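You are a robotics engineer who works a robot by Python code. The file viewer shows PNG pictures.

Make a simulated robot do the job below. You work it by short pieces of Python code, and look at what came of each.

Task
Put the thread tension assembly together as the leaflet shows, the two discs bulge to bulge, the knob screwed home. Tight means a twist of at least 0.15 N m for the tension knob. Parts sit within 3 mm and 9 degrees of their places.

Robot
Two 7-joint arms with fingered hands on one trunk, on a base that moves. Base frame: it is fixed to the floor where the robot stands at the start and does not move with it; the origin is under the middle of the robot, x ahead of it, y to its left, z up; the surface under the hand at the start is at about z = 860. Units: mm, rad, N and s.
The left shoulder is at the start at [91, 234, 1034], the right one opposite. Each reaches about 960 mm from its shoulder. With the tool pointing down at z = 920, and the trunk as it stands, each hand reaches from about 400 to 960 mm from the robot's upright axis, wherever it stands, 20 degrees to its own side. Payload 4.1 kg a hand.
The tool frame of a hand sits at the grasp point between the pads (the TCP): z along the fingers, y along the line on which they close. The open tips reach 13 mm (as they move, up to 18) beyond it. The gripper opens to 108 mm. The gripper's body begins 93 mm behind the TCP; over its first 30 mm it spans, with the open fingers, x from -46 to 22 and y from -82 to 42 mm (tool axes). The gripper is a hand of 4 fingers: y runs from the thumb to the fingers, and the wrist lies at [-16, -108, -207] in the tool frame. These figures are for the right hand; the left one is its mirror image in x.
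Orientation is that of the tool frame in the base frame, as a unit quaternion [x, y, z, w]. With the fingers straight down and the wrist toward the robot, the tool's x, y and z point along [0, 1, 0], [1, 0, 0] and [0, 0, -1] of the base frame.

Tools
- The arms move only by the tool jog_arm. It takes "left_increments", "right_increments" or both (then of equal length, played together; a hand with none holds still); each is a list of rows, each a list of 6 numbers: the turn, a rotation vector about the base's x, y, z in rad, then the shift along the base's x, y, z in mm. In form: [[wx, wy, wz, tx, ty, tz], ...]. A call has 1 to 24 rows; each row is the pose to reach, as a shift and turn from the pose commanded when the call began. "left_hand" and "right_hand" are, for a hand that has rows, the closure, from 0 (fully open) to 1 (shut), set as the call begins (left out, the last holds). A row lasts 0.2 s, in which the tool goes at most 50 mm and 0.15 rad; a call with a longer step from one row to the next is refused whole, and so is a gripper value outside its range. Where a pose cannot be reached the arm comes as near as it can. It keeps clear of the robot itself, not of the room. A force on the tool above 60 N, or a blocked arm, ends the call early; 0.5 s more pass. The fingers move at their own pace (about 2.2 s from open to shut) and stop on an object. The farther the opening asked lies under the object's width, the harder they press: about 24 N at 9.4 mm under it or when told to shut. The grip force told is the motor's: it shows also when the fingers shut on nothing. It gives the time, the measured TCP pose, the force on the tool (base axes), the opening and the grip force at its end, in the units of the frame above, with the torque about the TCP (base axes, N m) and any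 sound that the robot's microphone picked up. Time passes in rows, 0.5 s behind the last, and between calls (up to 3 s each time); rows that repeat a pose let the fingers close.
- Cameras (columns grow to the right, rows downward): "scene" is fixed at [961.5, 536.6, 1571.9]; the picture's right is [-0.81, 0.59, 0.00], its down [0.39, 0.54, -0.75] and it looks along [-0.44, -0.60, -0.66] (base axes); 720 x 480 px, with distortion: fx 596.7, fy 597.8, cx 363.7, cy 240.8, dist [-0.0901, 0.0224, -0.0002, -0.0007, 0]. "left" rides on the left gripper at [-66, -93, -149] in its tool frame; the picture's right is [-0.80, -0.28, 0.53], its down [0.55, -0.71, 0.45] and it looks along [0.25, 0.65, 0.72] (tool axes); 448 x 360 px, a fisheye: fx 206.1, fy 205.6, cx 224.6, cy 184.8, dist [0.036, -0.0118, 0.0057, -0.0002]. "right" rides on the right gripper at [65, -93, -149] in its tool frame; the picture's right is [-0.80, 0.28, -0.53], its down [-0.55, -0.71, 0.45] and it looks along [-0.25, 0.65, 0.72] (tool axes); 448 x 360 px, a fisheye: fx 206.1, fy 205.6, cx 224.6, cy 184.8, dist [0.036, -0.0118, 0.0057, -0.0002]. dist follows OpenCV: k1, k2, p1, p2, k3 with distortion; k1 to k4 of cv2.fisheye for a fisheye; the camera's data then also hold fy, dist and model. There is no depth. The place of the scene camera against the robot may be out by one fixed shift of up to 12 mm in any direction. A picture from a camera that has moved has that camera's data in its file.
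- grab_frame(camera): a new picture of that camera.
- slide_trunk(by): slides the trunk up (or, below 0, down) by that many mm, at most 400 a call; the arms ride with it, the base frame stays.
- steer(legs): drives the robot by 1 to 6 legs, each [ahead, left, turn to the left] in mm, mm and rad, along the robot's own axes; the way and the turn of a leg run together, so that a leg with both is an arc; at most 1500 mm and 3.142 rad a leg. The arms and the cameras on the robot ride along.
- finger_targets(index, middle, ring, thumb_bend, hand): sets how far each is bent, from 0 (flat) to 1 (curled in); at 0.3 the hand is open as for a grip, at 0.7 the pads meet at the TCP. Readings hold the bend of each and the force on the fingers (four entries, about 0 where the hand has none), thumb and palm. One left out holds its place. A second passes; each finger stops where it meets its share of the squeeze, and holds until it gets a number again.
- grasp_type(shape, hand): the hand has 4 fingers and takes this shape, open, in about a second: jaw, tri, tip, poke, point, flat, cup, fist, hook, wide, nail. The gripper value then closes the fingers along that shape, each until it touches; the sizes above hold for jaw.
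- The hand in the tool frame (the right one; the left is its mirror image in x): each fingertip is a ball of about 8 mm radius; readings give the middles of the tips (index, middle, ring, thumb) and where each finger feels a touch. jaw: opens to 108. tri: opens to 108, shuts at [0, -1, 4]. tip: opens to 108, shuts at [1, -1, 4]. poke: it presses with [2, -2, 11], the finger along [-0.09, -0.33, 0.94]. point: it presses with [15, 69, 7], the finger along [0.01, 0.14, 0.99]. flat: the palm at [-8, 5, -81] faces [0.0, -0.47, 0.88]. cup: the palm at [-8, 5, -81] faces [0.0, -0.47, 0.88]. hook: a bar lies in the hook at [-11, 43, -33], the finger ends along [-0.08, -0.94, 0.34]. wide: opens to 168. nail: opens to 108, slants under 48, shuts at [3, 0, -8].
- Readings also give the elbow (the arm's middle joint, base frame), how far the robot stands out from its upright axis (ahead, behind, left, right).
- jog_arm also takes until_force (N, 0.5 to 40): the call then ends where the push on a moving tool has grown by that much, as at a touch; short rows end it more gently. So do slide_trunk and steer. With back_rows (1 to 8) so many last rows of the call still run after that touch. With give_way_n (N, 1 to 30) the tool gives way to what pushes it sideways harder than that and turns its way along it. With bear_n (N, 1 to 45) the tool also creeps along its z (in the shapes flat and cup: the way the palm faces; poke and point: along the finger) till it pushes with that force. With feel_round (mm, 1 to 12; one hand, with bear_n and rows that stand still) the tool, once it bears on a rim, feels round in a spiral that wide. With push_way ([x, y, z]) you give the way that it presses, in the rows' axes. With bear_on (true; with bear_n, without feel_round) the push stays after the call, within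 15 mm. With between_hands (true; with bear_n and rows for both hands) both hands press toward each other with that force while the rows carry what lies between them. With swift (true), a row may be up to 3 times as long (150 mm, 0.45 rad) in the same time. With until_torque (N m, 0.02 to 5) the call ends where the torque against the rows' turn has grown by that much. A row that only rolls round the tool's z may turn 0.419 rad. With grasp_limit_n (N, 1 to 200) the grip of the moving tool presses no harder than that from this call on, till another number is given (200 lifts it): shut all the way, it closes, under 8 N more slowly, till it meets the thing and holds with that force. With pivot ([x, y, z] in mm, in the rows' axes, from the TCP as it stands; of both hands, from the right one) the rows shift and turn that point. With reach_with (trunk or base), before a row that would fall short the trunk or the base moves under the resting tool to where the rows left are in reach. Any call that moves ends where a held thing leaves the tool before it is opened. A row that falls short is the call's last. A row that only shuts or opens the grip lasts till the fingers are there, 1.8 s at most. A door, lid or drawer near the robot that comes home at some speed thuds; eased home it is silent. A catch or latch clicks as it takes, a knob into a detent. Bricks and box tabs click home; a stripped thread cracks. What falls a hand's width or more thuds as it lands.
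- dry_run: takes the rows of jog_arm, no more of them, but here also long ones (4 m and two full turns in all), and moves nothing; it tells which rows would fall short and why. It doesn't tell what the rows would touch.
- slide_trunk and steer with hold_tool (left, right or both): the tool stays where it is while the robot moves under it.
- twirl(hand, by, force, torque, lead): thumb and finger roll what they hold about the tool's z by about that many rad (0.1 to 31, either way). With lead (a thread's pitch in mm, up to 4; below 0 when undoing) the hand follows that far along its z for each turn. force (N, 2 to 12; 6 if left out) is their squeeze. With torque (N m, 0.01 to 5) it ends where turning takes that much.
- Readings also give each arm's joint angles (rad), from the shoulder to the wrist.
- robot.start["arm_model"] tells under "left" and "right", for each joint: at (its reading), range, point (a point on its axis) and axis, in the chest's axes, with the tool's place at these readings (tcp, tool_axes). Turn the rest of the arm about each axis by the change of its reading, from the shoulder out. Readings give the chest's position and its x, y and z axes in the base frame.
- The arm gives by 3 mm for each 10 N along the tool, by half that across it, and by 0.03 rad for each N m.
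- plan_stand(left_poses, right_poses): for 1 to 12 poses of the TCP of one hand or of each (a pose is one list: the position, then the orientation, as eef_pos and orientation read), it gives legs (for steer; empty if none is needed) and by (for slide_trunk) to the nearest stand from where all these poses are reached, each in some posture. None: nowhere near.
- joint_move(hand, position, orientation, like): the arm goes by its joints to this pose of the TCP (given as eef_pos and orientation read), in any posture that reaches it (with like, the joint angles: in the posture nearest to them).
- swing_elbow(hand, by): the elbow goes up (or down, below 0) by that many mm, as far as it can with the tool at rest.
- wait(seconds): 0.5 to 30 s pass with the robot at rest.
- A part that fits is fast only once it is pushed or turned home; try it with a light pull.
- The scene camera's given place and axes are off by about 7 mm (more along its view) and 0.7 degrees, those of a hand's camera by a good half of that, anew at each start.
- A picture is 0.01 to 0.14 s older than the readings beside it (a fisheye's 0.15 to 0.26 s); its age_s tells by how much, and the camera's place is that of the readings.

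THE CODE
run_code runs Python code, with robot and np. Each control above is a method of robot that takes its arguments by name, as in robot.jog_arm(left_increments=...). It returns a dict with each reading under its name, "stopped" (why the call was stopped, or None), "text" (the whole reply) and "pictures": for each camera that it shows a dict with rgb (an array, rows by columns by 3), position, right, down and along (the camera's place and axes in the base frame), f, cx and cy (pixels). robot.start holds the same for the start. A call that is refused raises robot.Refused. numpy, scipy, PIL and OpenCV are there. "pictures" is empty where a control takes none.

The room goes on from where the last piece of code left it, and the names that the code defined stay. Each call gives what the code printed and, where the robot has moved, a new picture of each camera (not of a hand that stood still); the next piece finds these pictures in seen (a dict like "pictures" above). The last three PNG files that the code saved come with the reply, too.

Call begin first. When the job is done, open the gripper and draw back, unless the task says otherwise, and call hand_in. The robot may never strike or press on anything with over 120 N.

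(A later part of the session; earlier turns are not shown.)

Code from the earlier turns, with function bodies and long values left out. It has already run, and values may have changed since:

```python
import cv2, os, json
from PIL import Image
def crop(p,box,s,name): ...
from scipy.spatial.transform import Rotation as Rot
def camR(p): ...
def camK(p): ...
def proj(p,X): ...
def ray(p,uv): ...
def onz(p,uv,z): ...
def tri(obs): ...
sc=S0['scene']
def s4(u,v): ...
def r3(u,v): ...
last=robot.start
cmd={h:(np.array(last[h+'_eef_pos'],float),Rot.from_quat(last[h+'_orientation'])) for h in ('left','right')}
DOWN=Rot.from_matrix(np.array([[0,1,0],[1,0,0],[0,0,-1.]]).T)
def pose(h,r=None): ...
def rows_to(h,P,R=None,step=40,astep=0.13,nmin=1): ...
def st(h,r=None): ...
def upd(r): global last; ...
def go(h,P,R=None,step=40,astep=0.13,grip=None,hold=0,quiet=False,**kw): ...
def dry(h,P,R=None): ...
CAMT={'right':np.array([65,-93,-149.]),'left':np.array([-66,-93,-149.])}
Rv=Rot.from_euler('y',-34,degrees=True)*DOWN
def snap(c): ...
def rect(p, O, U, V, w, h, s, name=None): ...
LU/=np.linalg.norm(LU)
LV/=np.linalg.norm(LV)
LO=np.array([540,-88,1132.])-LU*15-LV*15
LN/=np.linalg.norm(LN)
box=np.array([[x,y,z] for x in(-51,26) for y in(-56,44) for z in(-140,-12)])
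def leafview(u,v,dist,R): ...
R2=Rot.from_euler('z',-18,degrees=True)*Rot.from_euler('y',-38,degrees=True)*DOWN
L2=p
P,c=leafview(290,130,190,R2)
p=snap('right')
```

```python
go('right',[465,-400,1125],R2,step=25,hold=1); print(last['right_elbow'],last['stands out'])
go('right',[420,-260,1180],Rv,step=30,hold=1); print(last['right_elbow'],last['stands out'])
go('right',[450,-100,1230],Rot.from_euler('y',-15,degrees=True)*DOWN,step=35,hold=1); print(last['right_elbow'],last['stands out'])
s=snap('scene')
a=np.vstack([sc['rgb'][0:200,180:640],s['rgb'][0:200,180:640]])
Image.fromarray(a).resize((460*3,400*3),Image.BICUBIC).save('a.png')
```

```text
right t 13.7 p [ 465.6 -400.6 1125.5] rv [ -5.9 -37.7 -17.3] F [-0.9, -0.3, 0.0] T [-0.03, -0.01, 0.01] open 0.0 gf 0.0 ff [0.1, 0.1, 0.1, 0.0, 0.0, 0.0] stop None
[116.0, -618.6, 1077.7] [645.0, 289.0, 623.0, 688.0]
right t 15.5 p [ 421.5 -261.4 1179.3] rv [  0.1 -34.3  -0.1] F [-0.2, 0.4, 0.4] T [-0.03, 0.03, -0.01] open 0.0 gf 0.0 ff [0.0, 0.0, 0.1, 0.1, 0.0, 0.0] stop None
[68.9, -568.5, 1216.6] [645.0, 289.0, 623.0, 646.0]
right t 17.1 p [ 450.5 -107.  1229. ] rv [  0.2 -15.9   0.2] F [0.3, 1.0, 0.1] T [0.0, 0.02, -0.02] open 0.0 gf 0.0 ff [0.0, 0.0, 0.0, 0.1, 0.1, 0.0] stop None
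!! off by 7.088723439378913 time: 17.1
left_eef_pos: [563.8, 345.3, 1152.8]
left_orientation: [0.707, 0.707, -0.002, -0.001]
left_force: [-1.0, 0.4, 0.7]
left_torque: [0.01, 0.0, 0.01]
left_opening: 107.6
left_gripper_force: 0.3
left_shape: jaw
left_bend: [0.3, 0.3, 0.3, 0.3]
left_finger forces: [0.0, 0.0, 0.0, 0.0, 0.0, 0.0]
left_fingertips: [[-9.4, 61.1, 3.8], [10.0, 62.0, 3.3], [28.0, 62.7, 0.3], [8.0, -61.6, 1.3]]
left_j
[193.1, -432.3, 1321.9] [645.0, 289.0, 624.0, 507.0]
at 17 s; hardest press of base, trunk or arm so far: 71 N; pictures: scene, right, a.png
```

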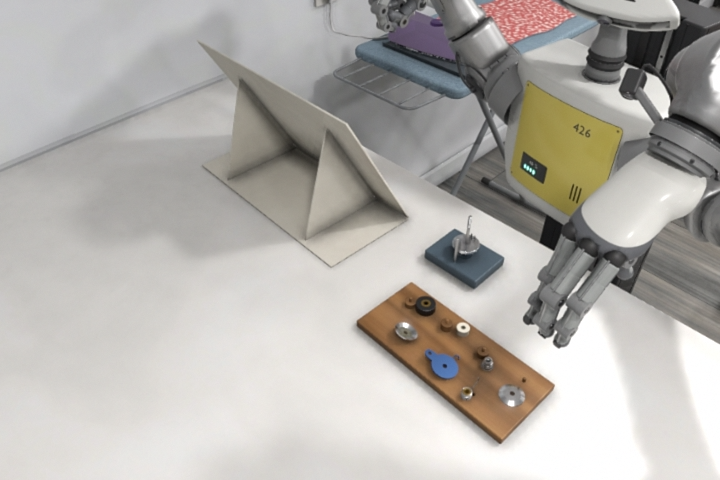

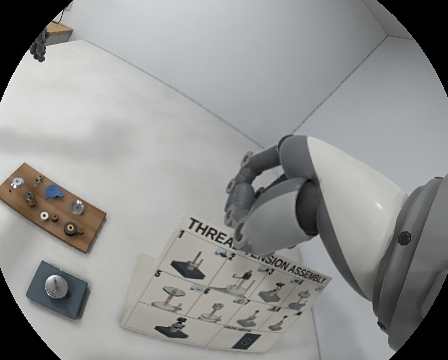

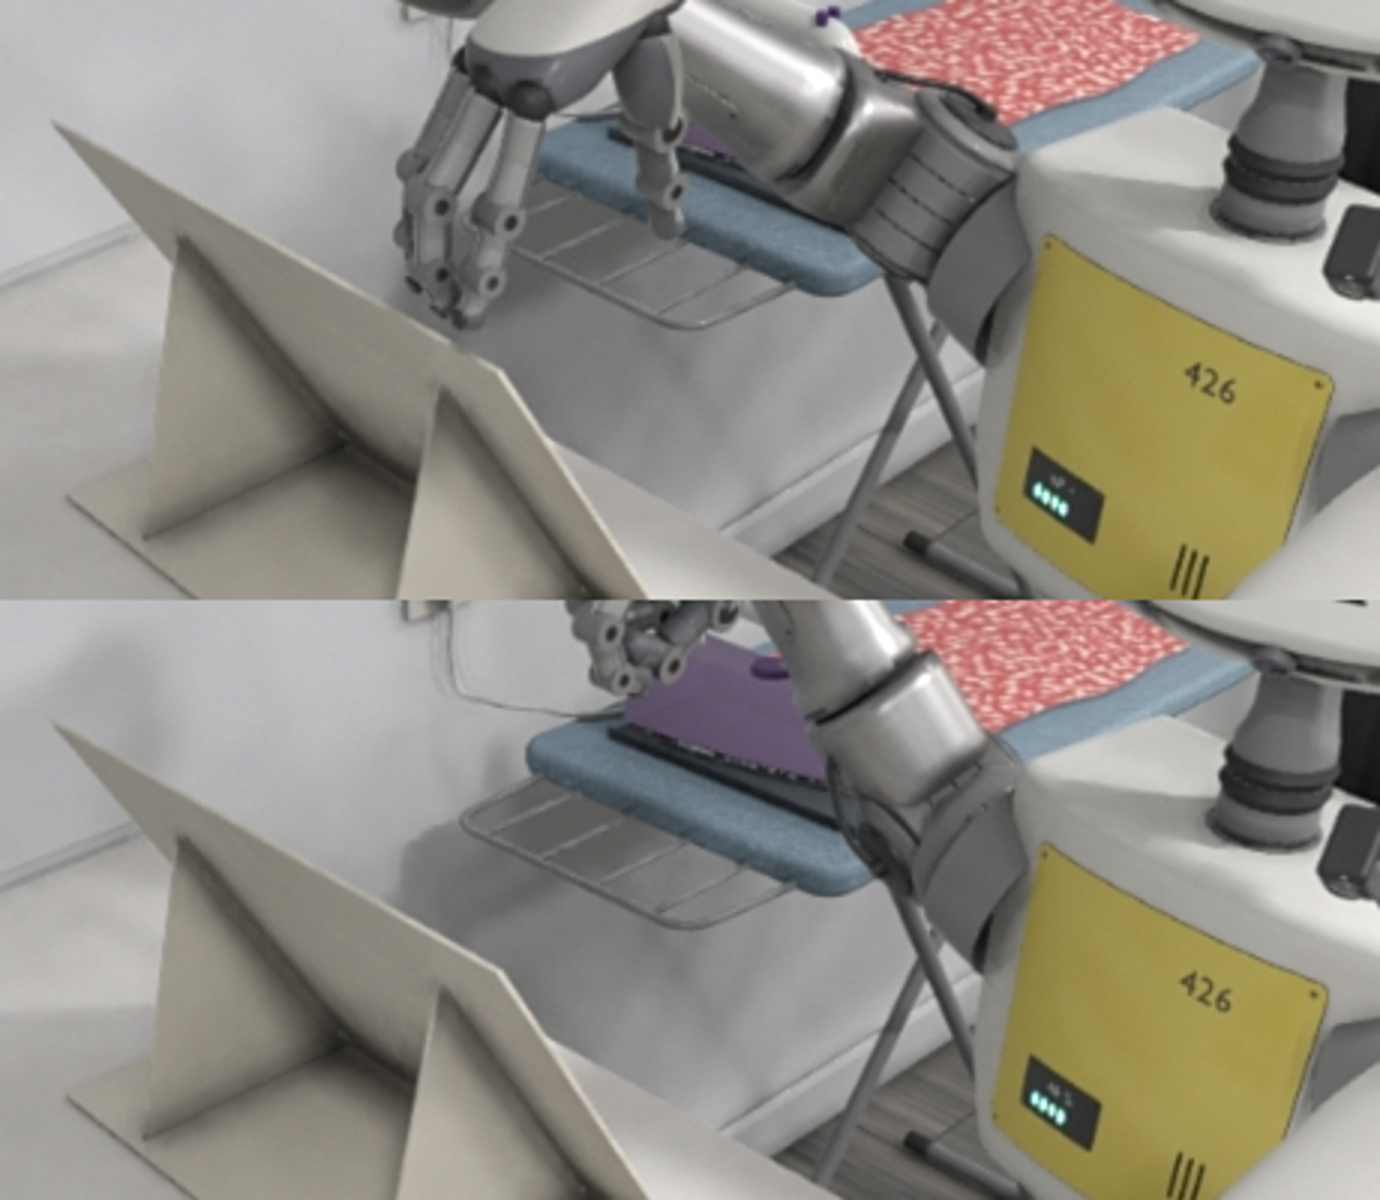

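```python
def go(h,P,R=None,step=40,astep=0.13,grip=None,hold=0,quiet=False,**kw):
    P=np.array(P,float); R=R if R is not None else cmd[h][1]
    while True:
        rows=rows_to(h,P,R,step,astep)
        full=len(rows)+hold<=24
        rows=(rows+[rows[-1]]*hold) if full else rows[:min(24,len(rows))]
        a={h+'_increments':[[float(x) for x in r] for r in rows]}
        if grip is not None: a[h+'_hand']=float(grip)
        r=upd(robot.jog_arm(**a,**kw))
        p0,R0=cmd[h]
        if r['stopped'] or 'bear_n' in kw or 'give_way_n' in kw:
            cmd[h]=pose(h); break
        cmd[h]=(p0+np.array(rows[-1][3:]),Rot.from_rotvec(rows[-1][:3])*R0)
        if full: break
    if not quiet: st(h)
    e=np.linalg.norm(pose(h)[0]-cmd[h][0])
    if e>4: print('!! off by',round(e,1))
    return r
def extra(r=None):
    r=r or last
    print('\n'.join(l for l in r['text'].split('\n') if not l.startswith(('left_','right_','time','trunk','robot x','stands','chest'))))
def W(t=0.5): return upd(robot.wait(seconds=t))
def shot(c,wait=0.5):
    if wait: W(wait)
    r=robot.grab_frame(camera=c); p=r['pictures'][c]
    if c!='scene':
        rr=r if (c+'_eef_pos') in r else last
        p['tcp'],p['R']=pose(c,rr); p['tips']=np.array(rr[c+'_fingertips'])
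    p['cam']=c
    return p
def yawR(a): return Rot.from_euler('z',a,degrees=True)*DOWN
for P in ([435,80,930],[435,80,1000],[580,250,900]):
    for a in (-90,-60,-30,0,30,60):
        rows=rows_to('left',P,yawR(a),step=100,astep=.3)
        t=robot.dry_run(left_increments=[[float(x) for x in r] for r in rows])['text']
        print(P,a,t.split('\n')[0][:200])
r=upd(robot.grasp_type(shape='nail',hand='left'))
go('left',[620,290,980],DOWN,hold=2); print(last['left_elbow'],last['left_joint angles'])
V1=shot('left'); st('left')
def top(p,c,z,half,s,name=None):
    return rect(p,[c[0]+half[0],c[1]+half[1],z],[0,-1,0],[-1,0,0],2*half[1],2*half[0],s,name)
top(V1,(545,180),890,(90,150),4.5,'a.png');
```

```text
[435, 80, 930] -90 every row is in reach
[435, 80, 930] -60 left hand would fall short: row 4 (row 4: joint 4, 6 at its end (1 is at the shoulder); short by 70.0 mm and 0.209 rad; another posture of the arm reaches the last pose; with reach_with the robot look
[435, 80, 930] -30 left hand would fall short: row 3, 4 (row 3: joint 4, 6 at its end (1 is at the shoulder); short by 35.0 mm and 0.052 rad; another posture of the arm reaches the last pose; with reach_with the robot l
[435, 80, 930] 0 left hand would fall short: row 3, 4 (row 3: joint 4, 6 at its end (1 is at the shoulder); short by 53.0 mm and 0.0 rad; another posture of the arm reaches the last pose; with reach_with the robot loo
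[435, 80, 930] 30 left hand would fall short: row 3, 4 (row 3: joint 4, 6 at its end (1 is at the shoulder); short by 46.0 mm and 0.07 rad; another posture of the arm reaches the last pose; with reach_with the robot lo
[435, 80, 930] 60 every row is in reach
[435, 80, 1000] -90 every row is in reach
[435, 80, 1000] -60 every row is in reach
[435, 80, 1000] -30 left hand would fall short: row 4 (row 4: joint 4, 6 at its end (1 is at the shoulder); short by 63.0 mm and 0.105 rad; another posture of the arm reaches the last pose; with reach_with the robot look
[435, 80, 1000] 0 left hand would fall short: row 4 (row 4: joint 4, 6 at its end (1 is at the shoulder); short by 81.0 mm and 0.0 rad; another posture of the arm reaches the last pose; with reach_with the robot looks 
[435, 80, 1000] 30 every row is in reach
[435, 80, 1000] 60 every row is in reach
[580, 250, 900] -90 every row is in reach
[580, 250, 900] -60 every row is in reach
[580, 250, 900] -30 every row is in reach
[580, 250, 900] 0 every row is in reach
[580, 250, 900] 30 every row is in reach
[580, 250, 900] 60 every row is in reach
left t 20.5 p [618.  288.6 981.5] rv [-0.1  0.2  0. ] F [-0.8, 0.3, -0.7] T [-0.01, -0.03, 0.01] open 105.7 gf 0.0 ff [0.0, 0.0, 0.0, 0.1, 0.0, 0.0] stop None
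[316.6, 546.5, 1036.8] [1.124, 1.244, -0.62, 2.154, 1.216, -1.628, 1.059]
left t 21.0 p [617.8 288.5 981.8] rv [-0.1  0.2  0. ] F [0.2, 0.0, 0.6] T [0.04, 0.01, 0.0] open 105.7 gf 0.0 ff [0.0, 0.1, 0.0, 0.0, 0.0, 0.1] stop None
at 21 s; hardest press of base, trunk or arm so far: 71 N; pictures: scene, left, a.png
```

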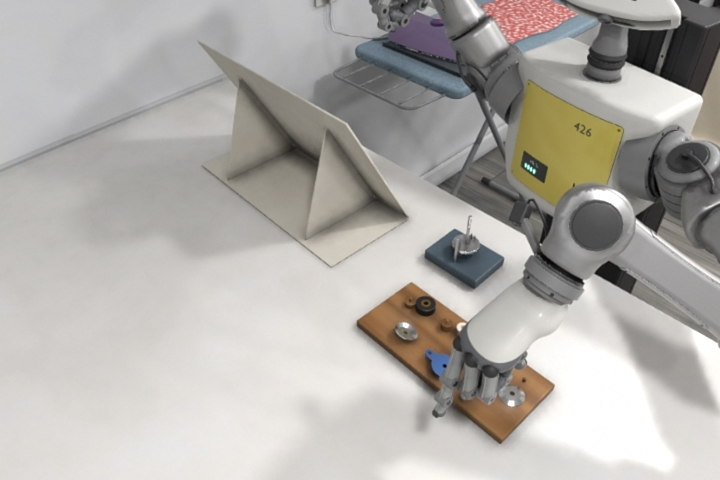

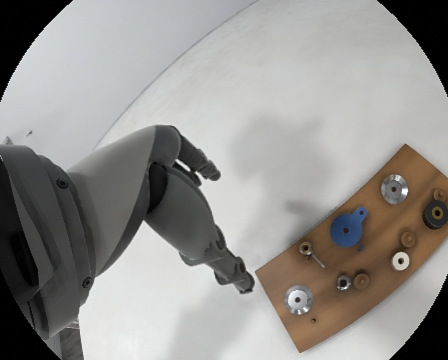

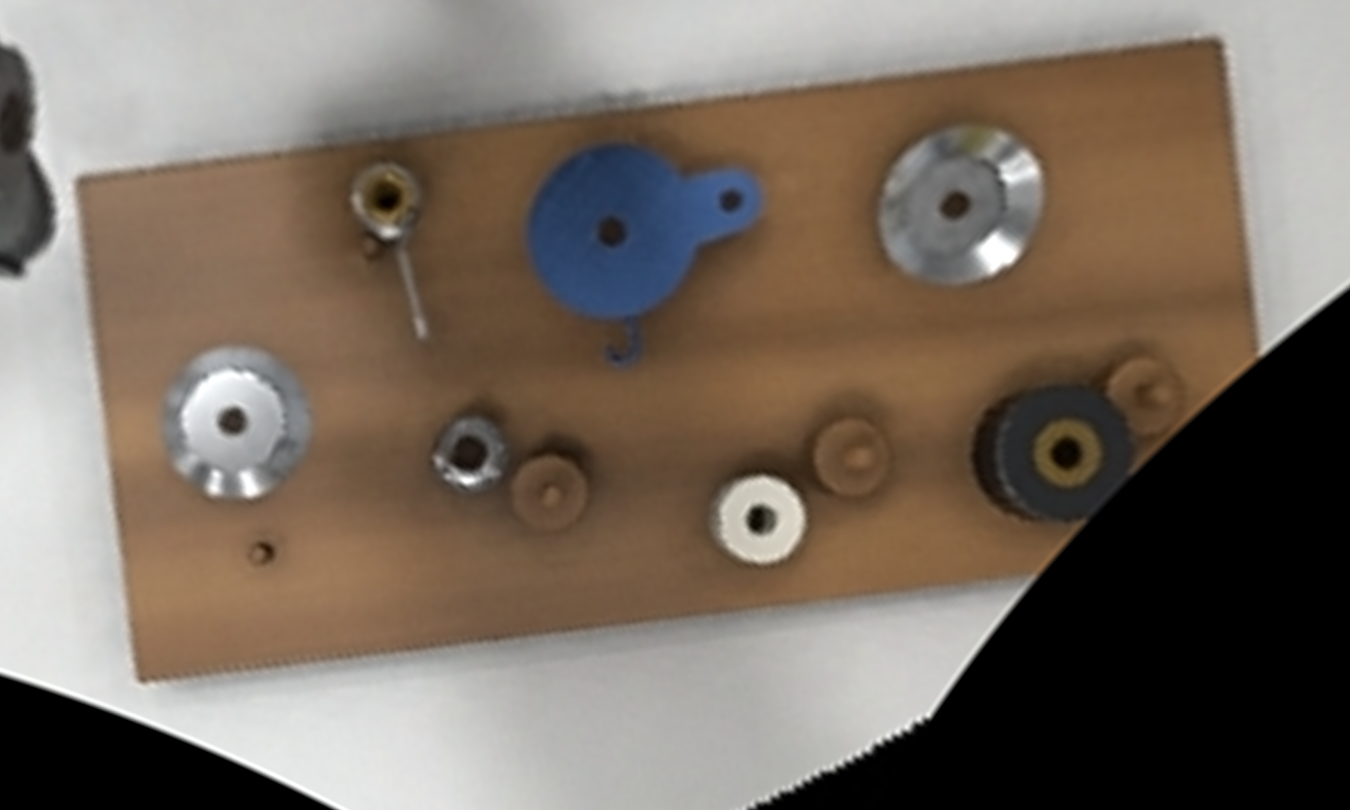

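```python
from scipy.optimize import least_squares
AM=robot.start['arm_model']
def fk(h,q,chest=np.array([5.8,1.1,1017.])):
    m=AM[h]; R=Rot.identity(); t=np.zeros(3); pts=[]
    for i in range(7):
        a=np.array(m['axis'][i]); p=np.array(m['point'][i])
        pts.append(R.apply(p)+t+chest)
        Ri=Rot.from_rotvec(a*(q[i]-m['at'][i]))
        t=R.apply(p-Ri.apply(p))+t; R=R*Ri
    return R.apply(m['tcp'])+t+chest, R*Rot.from_matrix(np.array(m['tool_axes']).T), pts
def ik(h,P,R,q0,chest):
    rg=np.array(AM[h]['range']); mid=rg.mean(1); hw=(rg[:,1]-rg[:,0])/2
    def f(q):
        p,r,_=fk(h,q,chest); return np.r_[(p-P),(r*R.inv()).as_rotvec()*300, 3*((q-mid)/hw)**3,0.3*(q-q0)]
    s=least_squares(f,np.clip(q0,rg[:,0]+1e-3,rg[:,1]-1e-3),bounds=(rg[:,0],rg[:,1]))
    return s.x,np.linalg.norm(s.fun[:6]),np.min(np.minimum(s.x-rg[:,0],rg[:,1]-s.x)),fk(h,s.x,chest)[2][3]
q0=np.array(last['left_joint angles'])
print(fk('left',q0)[0])
for dx,dy,dz in [(0,0,0),(0,0,150),(0,0,250),(-120,0,0),(-120,0,120),(-120,0,220)]:
    ch=np.array([5.8+dx,1.1+dy,1017.+dz]); print('stand',dx,dy,dz)
    for P in ([435,80,930],[435,80,1000],[580,250,890]):
        print('   ',P,[ (a,round(ik('left',np.array(P),yawR(a),q0,ch)[2],2)) for a in (-90,-60,-30,0,30,60)])
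for uv in [(690,100),(715,90),(640,60),(680,60)]: print(uv,onz(sc,uv,0),onz(sc,uv,400))
Image.fromarray(seen['scene']['rgb'][0:200,520:720]).resize((800,800),Image.BICUBIC).save('a.png')
```

```text
[617.143 287.57  990.142]
stand 0 0 0
    [435, 80, 930] [(-90, np.float64(0.09)), (-60, np.float64(0.0)), (-30, np.float64(0.0)), (0, np.float64(0.0)), (30, np.float64(0.0)), (60, np.float64(0.09))]
    [435, 80, 1000] [(-90, np.float64(0.18)), (-60, np.float64(0.0)), (-30, np.float64(0.0)), (0, np.float64(0.0)), (30, np.float64(0.0)), (60, np.float64(0.17))]
    [580, 250, 890] [(-90, np.float64(0.63)), (-60, np.float64(0.4)), (-30, np.float64(0.23)), (0, np.float64(0.14)), (30, np.float64(0.15)), (60, np.float64(0.26))]
stand 0 0 150
    [435, 80, 930] [(-90, np.float64(0.06)), (-60, np.float64(0.0)), (-30, np.float64(0.0)), (0, np.float64(0.0)), (30, np.float64(0.0)), (60, np.float64(0.0))]
    [435, 80, 1000] [(-90, np.float64(0.05)), (-60, np.float64(0.0)), (-30, np.float64(0.0)), (0, np.float64(0.0)), (30, np.float64(0.0)), (60, np.float64(0.0))]
    [580, 250, 890] [(-90, np.float64(0.63)), (-60, np.float64(0.42)), (-30, np.float64(0.28)), (0, np.float64(0.21)), (30, np.float64(0.21)), (60, np.float64(0.3))]
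stand 0 0 250
    [435, 80, 930] [(-90, np.float64(0.15)), (-60, np.float64(0.07)), (-30, np.float64(0.0)), (0, np.float64(0.0)), (30, np.float64(0.03)), (60, np.float64(0.0))]
    [435, 80, 1000] [(-90, np.float64(0.08)), (-60, np.float64(0.0)), (-30, np.float64(0.0)), (0, np.float64(0.0)), (30, np.float64(0.0)), (60, np.float64(0.0))]
    [580, 250, 890] [(-90, np.float64(0.73)), (-60, np.float64(0.53)), (-30, np.float64(0.41)), (0, np.float64(0.37)), (30, np.float64(0.37)), (60, np.float64(0.29))]
stand -120 0 0
    [435, 80, 930] [(-90, np.float64(0.49)), (-60, np.float64(0.29)), (-30, np.float64(0.17)), (0, np.float64(0.14)), (30, np.float64(0.23)), (60, np.float64(0.33))]
    [435, 80, 1000] [(-90, np.float64(0.57)), (-60, np.float64(0.36)), (-30, np.float64(0.23)), (0, np.float64(0.21)), (30, np.float64(0.29)), (60, np.float64(0.44))]
    [580, 250, 890] [(-90, np.float64(0.55)), (-60, np.float64(0.83)), (-30, np.float64(0.65)), (0, np.float64(0.55)), (30, np.float64(0.57)), (60, np.float64(0.45))]
stand -120 0 120
    [435, 80, 930] [(-90, np.float64(0.45)), (-60, np.float64(0.27)), (-30, np.float64(0.17)), (0, np.float64(0.14)), (30, np.float64(0.21)), (60, np.float64(0.14))]
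    [435, 80, 1000] [(-90, np.float64(0.46)), (-60, np.float64(0.26)), (-30, np.float64(0.15)), (0, np.float64(0.13)), (30, np.float64(0.2)), (60, np.float64(0.24))]
    [580, 250, 890] [(-90, np.float64(0.66)), (-60, np.float64(0.86)), (-30, np.float64(0.66)), (0, np.float64(0.58)), (30, np.float64(0.6)), (60, np.float64(0.45))]
stand -120 0 220
    [435, 80, 930] [(-90, np.float64(0.5)), (-60, np.float64(0.34)), (-30, np.float64(0.26)), (0, np.float64(0.25)), (30, np.float64(0.29)), (60, np.float64(0.07))]
    [435, 80, 1000] [(-90, np.float64(0.46)), (-60, np.float64(0.28)), (-30, np.float64(0.19)), (0, np.float64(0.16)), (30, np.float64(0.23)), (60, np.float64(0.11))]
    [580, 250, 890] [(-90, np.float64(0.72)), (-60, np.float64(0.95)), (-30, np.float64(0.76)), (0, np.float64(0.7)), (30, np.float64(0.61)), (60, np.float64(0.44))]
(690, 100) [-2270.556  -776.        0.   ] [-1448.097  -441.984   400.   ]
(715, 90) [-2515.735  -756.861     0.   ] [-1630.886  -427.715   400.   ]
(640, 60) [-2485.217 -1252.455     0.   ] [-1608.134  -797.195   400.   ]
(680, 60) [-2711.716 -1106.485     0.   ] [-1776.996  -688.371   400.   ]
at 21 s; hardest press of base, trunk or arm so far: 71 N; pictures: a.png
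```

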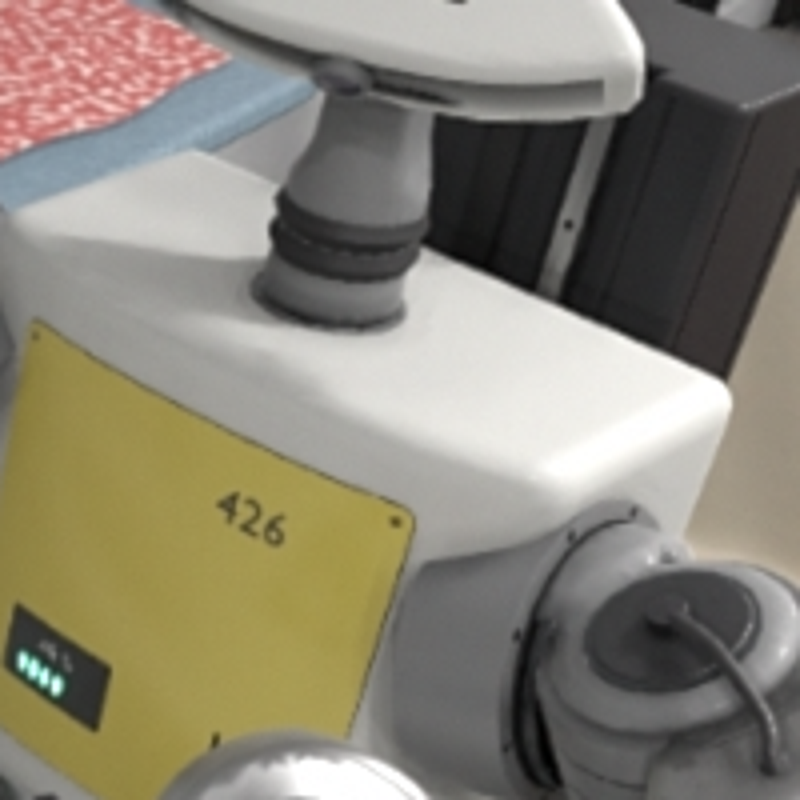

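```python
go('left',[660,290,1040],DOWN)
r=upd(robot.steer(legs=[[-200,0,0]])); print(r['text'])
r=upd(robot.slide_trunk(by=60)); W(0.5)
for h in cmd: cmd[h]=pose(h); st(h)
print(last['chest position'],last['robot x, y, heading'])
```

```text
left t 21.9 p [ 656.2  287.5 1040.9] rv [-0.2  0.3  0. ] F [-0.6, -0.3, -0.8] T [0.02, 0.03, 0.0] open 105.6 gf 0.1 ff [0.0, 0.0, 0.0, 0.0, 0.0, 0.0] stop None
!! off by 4.6
time: 24.1
left_eef_pos: [456.7, 287.2, 1041.0]
left_orientation: [0.706, 0.708, -0.002, 0.0]
left_force: [-0.2, 0.9, 0.5]
left_torque: [0.01, 0.03, 0.02]
left_opening: 105.7
left_gripper_force: 0.1
left_shape: nail
left_bend: [0.3, 0.93, 0.95, 0.31]
left_finger forces: [0.1, 0.0, 0.0, 0.0, 0.1, 0.0]
left_fingertips: [[-0.6, 61.1, 3.0], [10.3, -5.2, -50.2], [26.9, -7.9, -59.3], [8.0, -61.6, 1.3]]
left_joint angles: [1.286, 1.166, -0.639, 1.948, 1.253, -1.693, 0.951]
left_elbow: [148.3, 513.9, 1064.8]
right_eef_pos: [247.6, -106.8, 1228.5]
right_orientation: [0.699, 0.701, 0.099, 0.096]
right_force: [0.1, -0.8, -0.3]
right_torque: [-0.02, -0.01, 0.0]
right_opening: 0.0
right_gripper_force: 0.0
right_shape: fist
right_bend: [0.75, 1.0, 1.0, 0.95]
right_finger forces: [0.0, 0.0, 0.0, 0.1, 0.0, 0.1]
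right_fingertips: [[7.7, 12.1, -17.2], [-10.4, -6.9, -61.2], [-27.1, -10.2, -68.2], [9.3, 20.6, -29.8]]
right_joint angles: [-0.499, 2.557, 1.515, 1.745, -1.368, 1.457, -2.046]
right_elbow: [-13.4, -432.9, 1320.5]
trunk travel left (down, up): [-520.0, 420.0]
robot x, y, heading: [-203.9, 1.9, -0.003]
stands out: [729.0, 289.0, 597.0, 508.0]
chest position: [-197.9, 0.5, 1013.0]
chest axes: [[1.0, -0.0015, -0.0038], [0.0015, 1.0, -0.0006], [0.0038, 0.0006, 1.0]]
hardest press of base, trunk or arm so far: 71 N
stops so far: 1
left t 25.9 p [ 455.4  287.3 1100.5] rv [-0.2  0.2  0.2] F [-0.6, -0.3, 0.4] T [0.04, 0.01, 0.0] open 105.6 gf 0.0 ff [0.1, 0.0, 0.0, 0.1, 0.1, 0.0] stop None
right t 25.9 p [ 248.7 -107.3 1287.9] rv [  0.2 -16.    0.2] F [0.7, 0.6, 0.6] T [-0.01, -0.01, -0.04] open 0.0 gf 0.0 ff [0.0, 0.0, 0.1, 0.0, 0.0, 0.0] stop None
[-198.6, 1.0, 1071.9] [-203.8, 1.9, -0.003]
at 26 s; hardest press of base, trunk or arm so far: 71 N; pictures: scene, right, left
```

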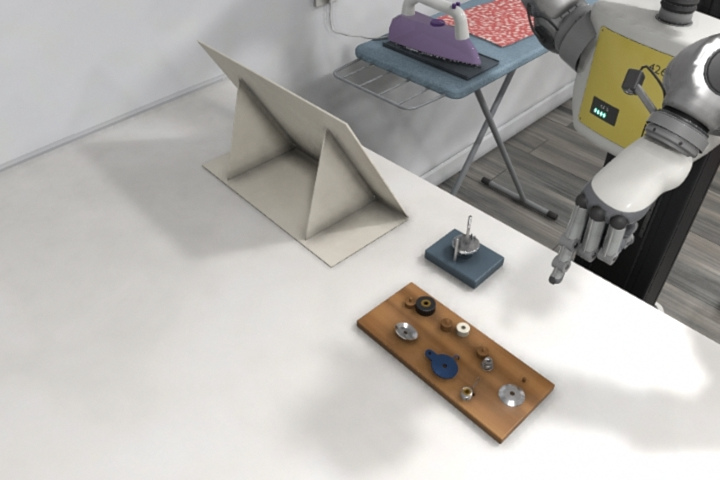

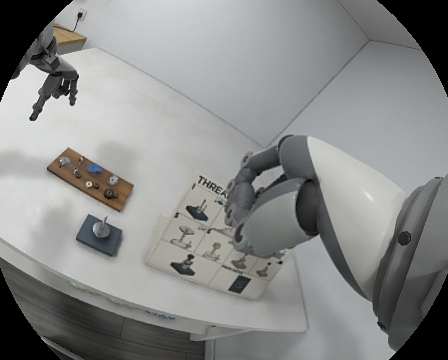

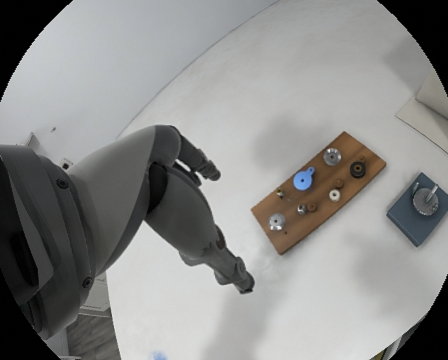

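```python
views=[]
for P,a in [([480,260,990],0),([500,170,1000],0),([530,110,1000],-30),([540,150,990],-60),([560,90,1000],-90),([640,170,950],-45),([620,260,940],0),([560,300,940],40),([470,230,1000],50)]:
    go('left',P,yawR(a),hold=1)
    if last['stopped']: break
    views.append(shot('left',0.7)); print(last['left_elbow'],last['left_joint angles'], pose('left')[0]-cmd['left'][0])
ims=[v['rgb'] for v in views]
while len(ims)<9: ims.append(ims[0]*0)
Image.fromarray(np.vstack([np.hstack(ims[i:i+3]) for i in (0,3,6)])).save('a.png')
```

```text
left t 27.2 p [481.1 262.1 986.4] rv [-0.2  0.2  0. ] F [0.3, 0.3, 0.2] T [0.0, -0.04, 0.01] open 105.6 gf 0.0 ff [0.1, 0.0, 0.1, 0.1, 0.1, 0.0] stop None
!! off by 4.3
[159.1, 511.0, 1059.3] [1.119, 1.084, -0.735, 1.988, 1.047, -1.56, 1.018] [ 1.3  2.3 -3.5]
left t 29.2 p [ 500.5  171.1 1000.5] rv [-0.2  0.2  0.2] F [1.2, -0.1, 0.6] T [-0.01, 0.02, -0.02] open 105.6 gf 0.1 ff [0.1, 0.0, 0.0, 0.0, 0.0, 0.0] stop None
[211.8, 442.7, 1064.1] [1.251, 0.883, -0.817, 1.904, 0.986, -1.653, 1.112] [0.7 0.6 0.4]
left t 32.1 p [531.5 109.3 997.9] rv [  0.2   0.  -30.1] F [-1.0, -0.4, -0.3] T [0.02, 0.01, -0.01] open 105.6 gf 0.1 ff [0.0, 0.1, 0.0, 0.1, 0.0, 0.0] stop None
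[230.0, 409.3, 1070.6] [1.295, 0.798, -0.812, 1.712, 1.171, -1.4, 0.571] [ 1.6 -0.6 -2.1]
left t 34.3 p [540.  150.1 988.6] rv [  0.   -0.3 -60.1] F [0.0, 0.2, 0.4] T [0.0, -0.01, -0.03] open 105.6 gf 0.1 ff [0.0, 0.0, 0.0, 0.0, 0.0, 0.0] stop None
[224.6, 420.4, 1070.4] [1.278, 0.817, -0.709, 1.496, 1.538, -1.372, -0.173] [-0.2 -0.2 -1.2]
left t 36.7 p [560.2  90.2 998.1] rv [  0.3   0.1 -90.3] F [-0.8, 0.7, 0.2] T [-0.02, 0.0, -0.01] open 105.6 gf 0.1 ff [0.0, 0.0, 0.1, 0.1, 0.0, 0.0] stop None
[266.4, 310.6, 1103.4] [1.468, 0.56, -0.693, 0.991, 1.728, -1.602, -0.824] [ 0.5  0.  -2.1]
left t 39.3 p [640.5 169.  949.2] rv [ -0.2   0.  -45.2] F [0.7, -1.1, 0.4] T [0.01, 0.04, 0.03] open 105.6 gf 0.1 ff [0.0, 0.1, 0.0, 0.0, 0.1, 0.0] stop None
[256.9, 356.2, 1072.6] [1.363, 0.658, -0.799, 1.058, 1.408, -1.251, -0.199] [ 0.4 -0.9 -0.9]
left t 41.8 p [620.7 260.8 939. ] rv [-0.2 -0.2 -0.2] F [-0.8, -0.3, 0.8] T [0.01, -0.01, 0.04] open 105.6 gf 0.1 ff [0.0, 0.0, 0.0, 0.0, 0.1, 0.0] stop None
[215.8, 430.9, 1051.0] [1.234, 0.841, -0.876, 1.415, 0.967, -1.326, 0.763] [ 0.7  0.6 -0.9]
left t 44.1 p [561.3 299.2 939.4] rv [-0.2  0.  39.7] F [-0.6, 1.0, 0.2] T [0.0, 0.01, -0.03] open 105.6 gf 0.1 ff [0.0, 0.0, 0.0, 0.0, 0.1, 0.0] stop None
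[209.1, 442.3, 1038.3] [1.19, 0.866, -0.883, 1.611, 0.771, -1.778, 1.464] [ 1.4 -0.9 -0.5]
left t 46.5 p [ 470.   229.1 1001.8] rv [ 0.3  0.1 50. ] F [0.3, -0.3, -0.8] T [0.02, -0.01, 0.0] open 105.6 gf 0.3 ff [0.1, 0.1, 0.0, 0.1, 0.0, 0.1] stop None
[209.8, 441.3, 1132.9] [1.445, 0.955, -1.1, 1.925, 1.117, -2.009, 1.983] [ 0.1 -1.   1.8]
at 47 s; hardest press of base, trunk or arm so far: 71 N; pictures: scene, left, a.png
```

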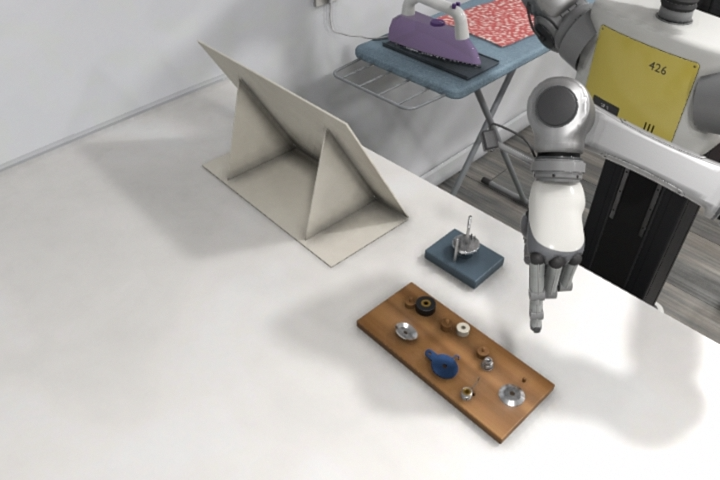

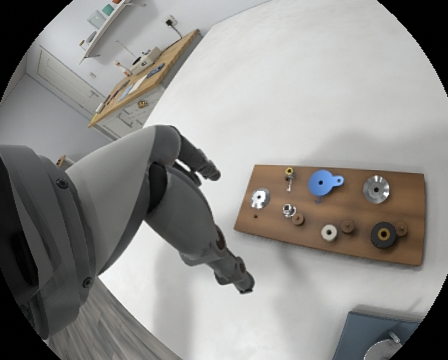

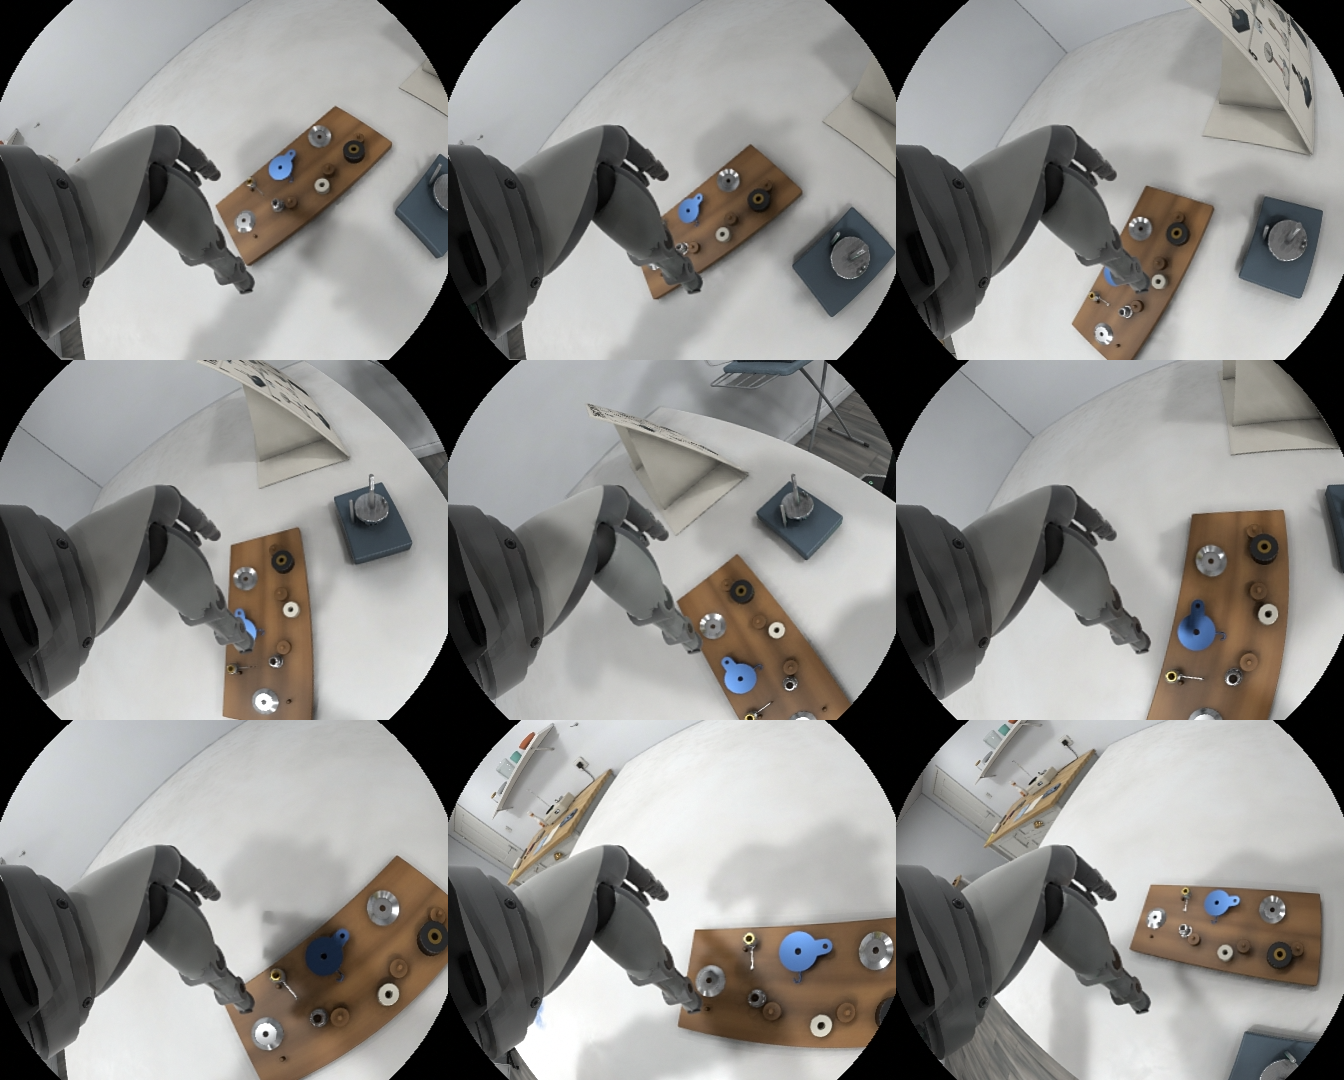

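```python
from PIL import ImageDraw
feat=dict(knob=[527.4,92.1,897.8],white=[510.4,158.1,893.1],blue=[577.2,191.4,890.9],eye=[584,164.5,890.9],discA=[533.2,279.7,888.4],discB=[583.6,112.7,888],check=[583.5,244.2,894.6],spring=[525,226,900])
def sheet(vs,pts,half,s,name,cross=True):
    rowsim=[]
    for X in pts:
        row=[]
        for v in vs:
            im=top(v,X,X[2],(half,half),s).copy(); n=im.shape[0]
            if cross: im[n//2,:6]=im[n//2,-6:]=im[:6,n//2]=im[-6:,n//2]=(255,0,0); im[n//2-1:n//2+1,n//2-1:n//2+1]=(0,255,0)
            row.append(im)
        rowsim.append(np.hstack(row))
    Image.fromarray(np.vstack(rowsim)).save(name)
sheet(views,list(feat.values()),22,3.4,'a.png')
for v in views[:3]:
    print(v['R'].inv().apply(v['position']-v['tcp']), (v['R'].inv().as_matrix()@camR(v)).T.ravel())
```

```text
[ -65.463  -93.512 -150.751] [-0.796 -0.286  0.533  0.552 -0.704  0.447  0.247  0.65   0.718]
[ -65.761  -92.508 -148.853] [-0.796 -0.286  0.533  0.552 -0.703  0.448  0.247  0.651  0.718]
[ -66.216  -95.108 -148.712] [-0.799 -0.281  0.532  0.548 -0.706  0.449  0.249  0.65   0.718]
at 47 s; hardest press of base, trunk or arm so far: 71 N; pictures: a.png
```

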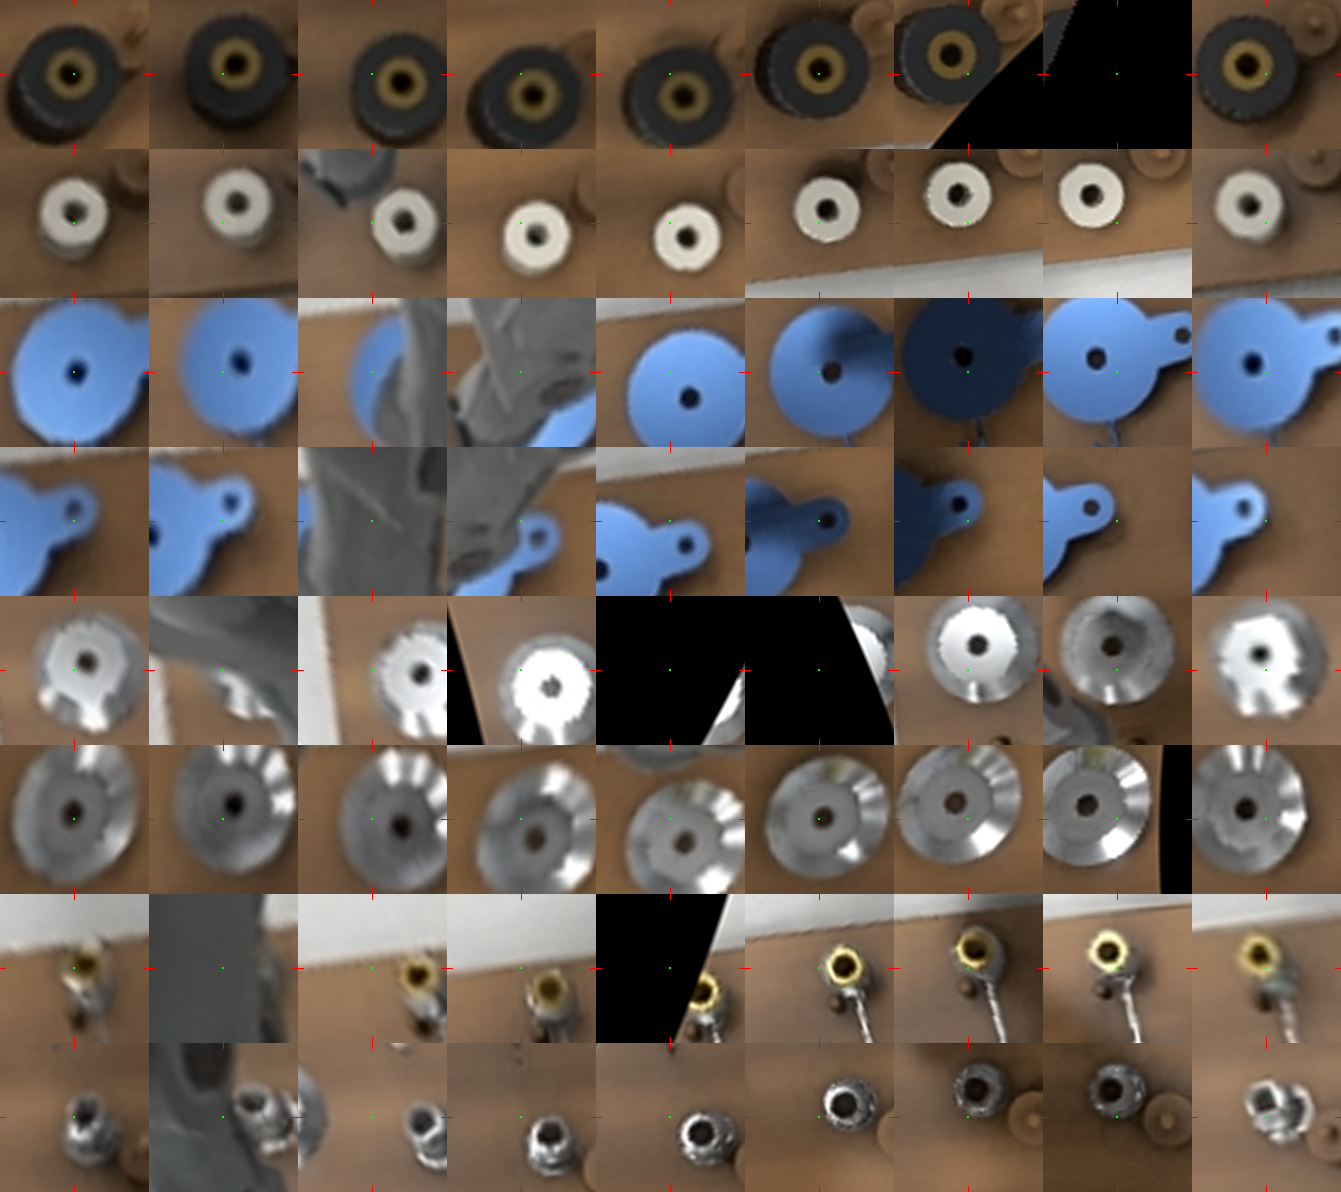

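```python
r=robot.grab_frame(camera='left'); print(r.keys()); print(r['text'])
for i in range(6):
    v=shot('left',0.5)
    print(last['time'],v['tcp'],v['R'].as_quat(),v['position'],v['along'],v['R'].inv().apply(v['position']-v['tcp']),last['chest position'],v['age_s'])
for v in views:
    print(v['R'].inv().apply(v['position']-v['tcp']), (v['R'].inv().as_matrix()@camR(v)).T.ravel())
print(os.listdir('pics')[:10]); print(open('now.json').read()[:600])
```

```text
dict_keys(['stopped', 'text', 'taken', 'pictures'])
taken
47.7 [ 470.2  229.  1001.7] [ 0.342  0.94   0.001 -0.003] [ 461.3  116.1 1149.5] [ 0.225  0.66  -0.717] [ -64.795  -92.249 -148.197] [-199.6, 0.6, 1075.8] 0.22
48.2 [ 470.2  229.  1001.7] [ 0.342  0.94   0.001 -0.003] [ 461.3  116.1 1149.5] [ 0.225  0.66  -0.717] [ -64.795  -92.249 -148.197] [-199.6, 0.6, 1075.8] 0.197
48.7 [ 470.2  229.  1001.7] [ 0.342  0.94   0.001 -0.003] [ 461.3  116.1 1149.5] [ 0.225  0.66  -0.717] [ -64.795  -92.249 -148.197] [-199.6, 0.6, 1075.8] 0.207
49.2 [ 470.2  229.  1001.7] [ 0.342  0.94   0.001 -0.003] [ 461.3  116.1 1149.5] [ 0.225  0.66  -0.717] [ -64.795  -92.249 -148.197] [-199.6, 0.6, 1075.8] 0.218
49.7 [ 470.2  229.  1001.8] [ 0.342  0.94   0.001 -0.003] [ 461.3  116.1 1149.5] [ 0.225  0.66  -0.717] [ -64.795  -92.249 -148.097] [-199.6, 0.6, 1075.8] 0.195
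50.2 [ 470.2  229.  1001.7] [ 0.342  0.94   0.001 -0.003] [ 461.3  116.1 1149.5] [ 0.225  0.66  -0.717] [ -64.795  -92.249 -148.197] [-199.6, 0.6, 1075.8] 0.205
[ -65.463  -93.512 -150.751] [-0.796 -0.286  0.533  0.552 -0.704  0.447  0.247  0.65   0.718]
[ -65.761  -92.508 -148.853] [-0.796 -0.286  0.533  0.552 -0.703  0.448  0.247  0.651  0.718]
[ -66.216  -95.108 -148.712] [-0.799 -0.281  0.532  0.548 -0.706  0.449  0.249  0.65   0.718]
[ -64.726  -94.757 -148.899] [-0.797 -0.283  0.533  0.55  -0.705  0.447  0.25   0.65   0.718]
[ -64.777  -93.937 -148.954] [-0.798 -0.282  0.533  0.549 -0.705  0.449  0.25   0.651  0.717]
[ -64.932  -94.57  -148.334] [-0.798 -0.283  0.533  0.549 -0.707  0.446  0.251  0.648  0.719]
[ -63.74   -92.929 -150.142] [-0.799 -0.282  0.531  0.547 -0.707  0.448  0.249  0.649  0.719]
[ -64.072  -93.561 -148.849] [-0.799 -0.281  0.532  0.548 -0.706  0.449  0.249  0.65   0.718]
[ -64.795  -92.249 -148.097] [-0.798 -0.285  0.532  0.55  -0.704  0.448  0.247  0.65   0.719]
['001_scene.png', '021_right.json', '007_left.json', '083_left.json', '054_left.png', '001_right.png', '016_right.json', '054_scene.json', '060_left.json', '004_right.png']
{"scene": "pics/082_scene", "right": "pics/082_right", "left": "pics/082_left"}
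at 50 s; hardest press of base, trunk or arm so far: 71 N; pictures: scene
```

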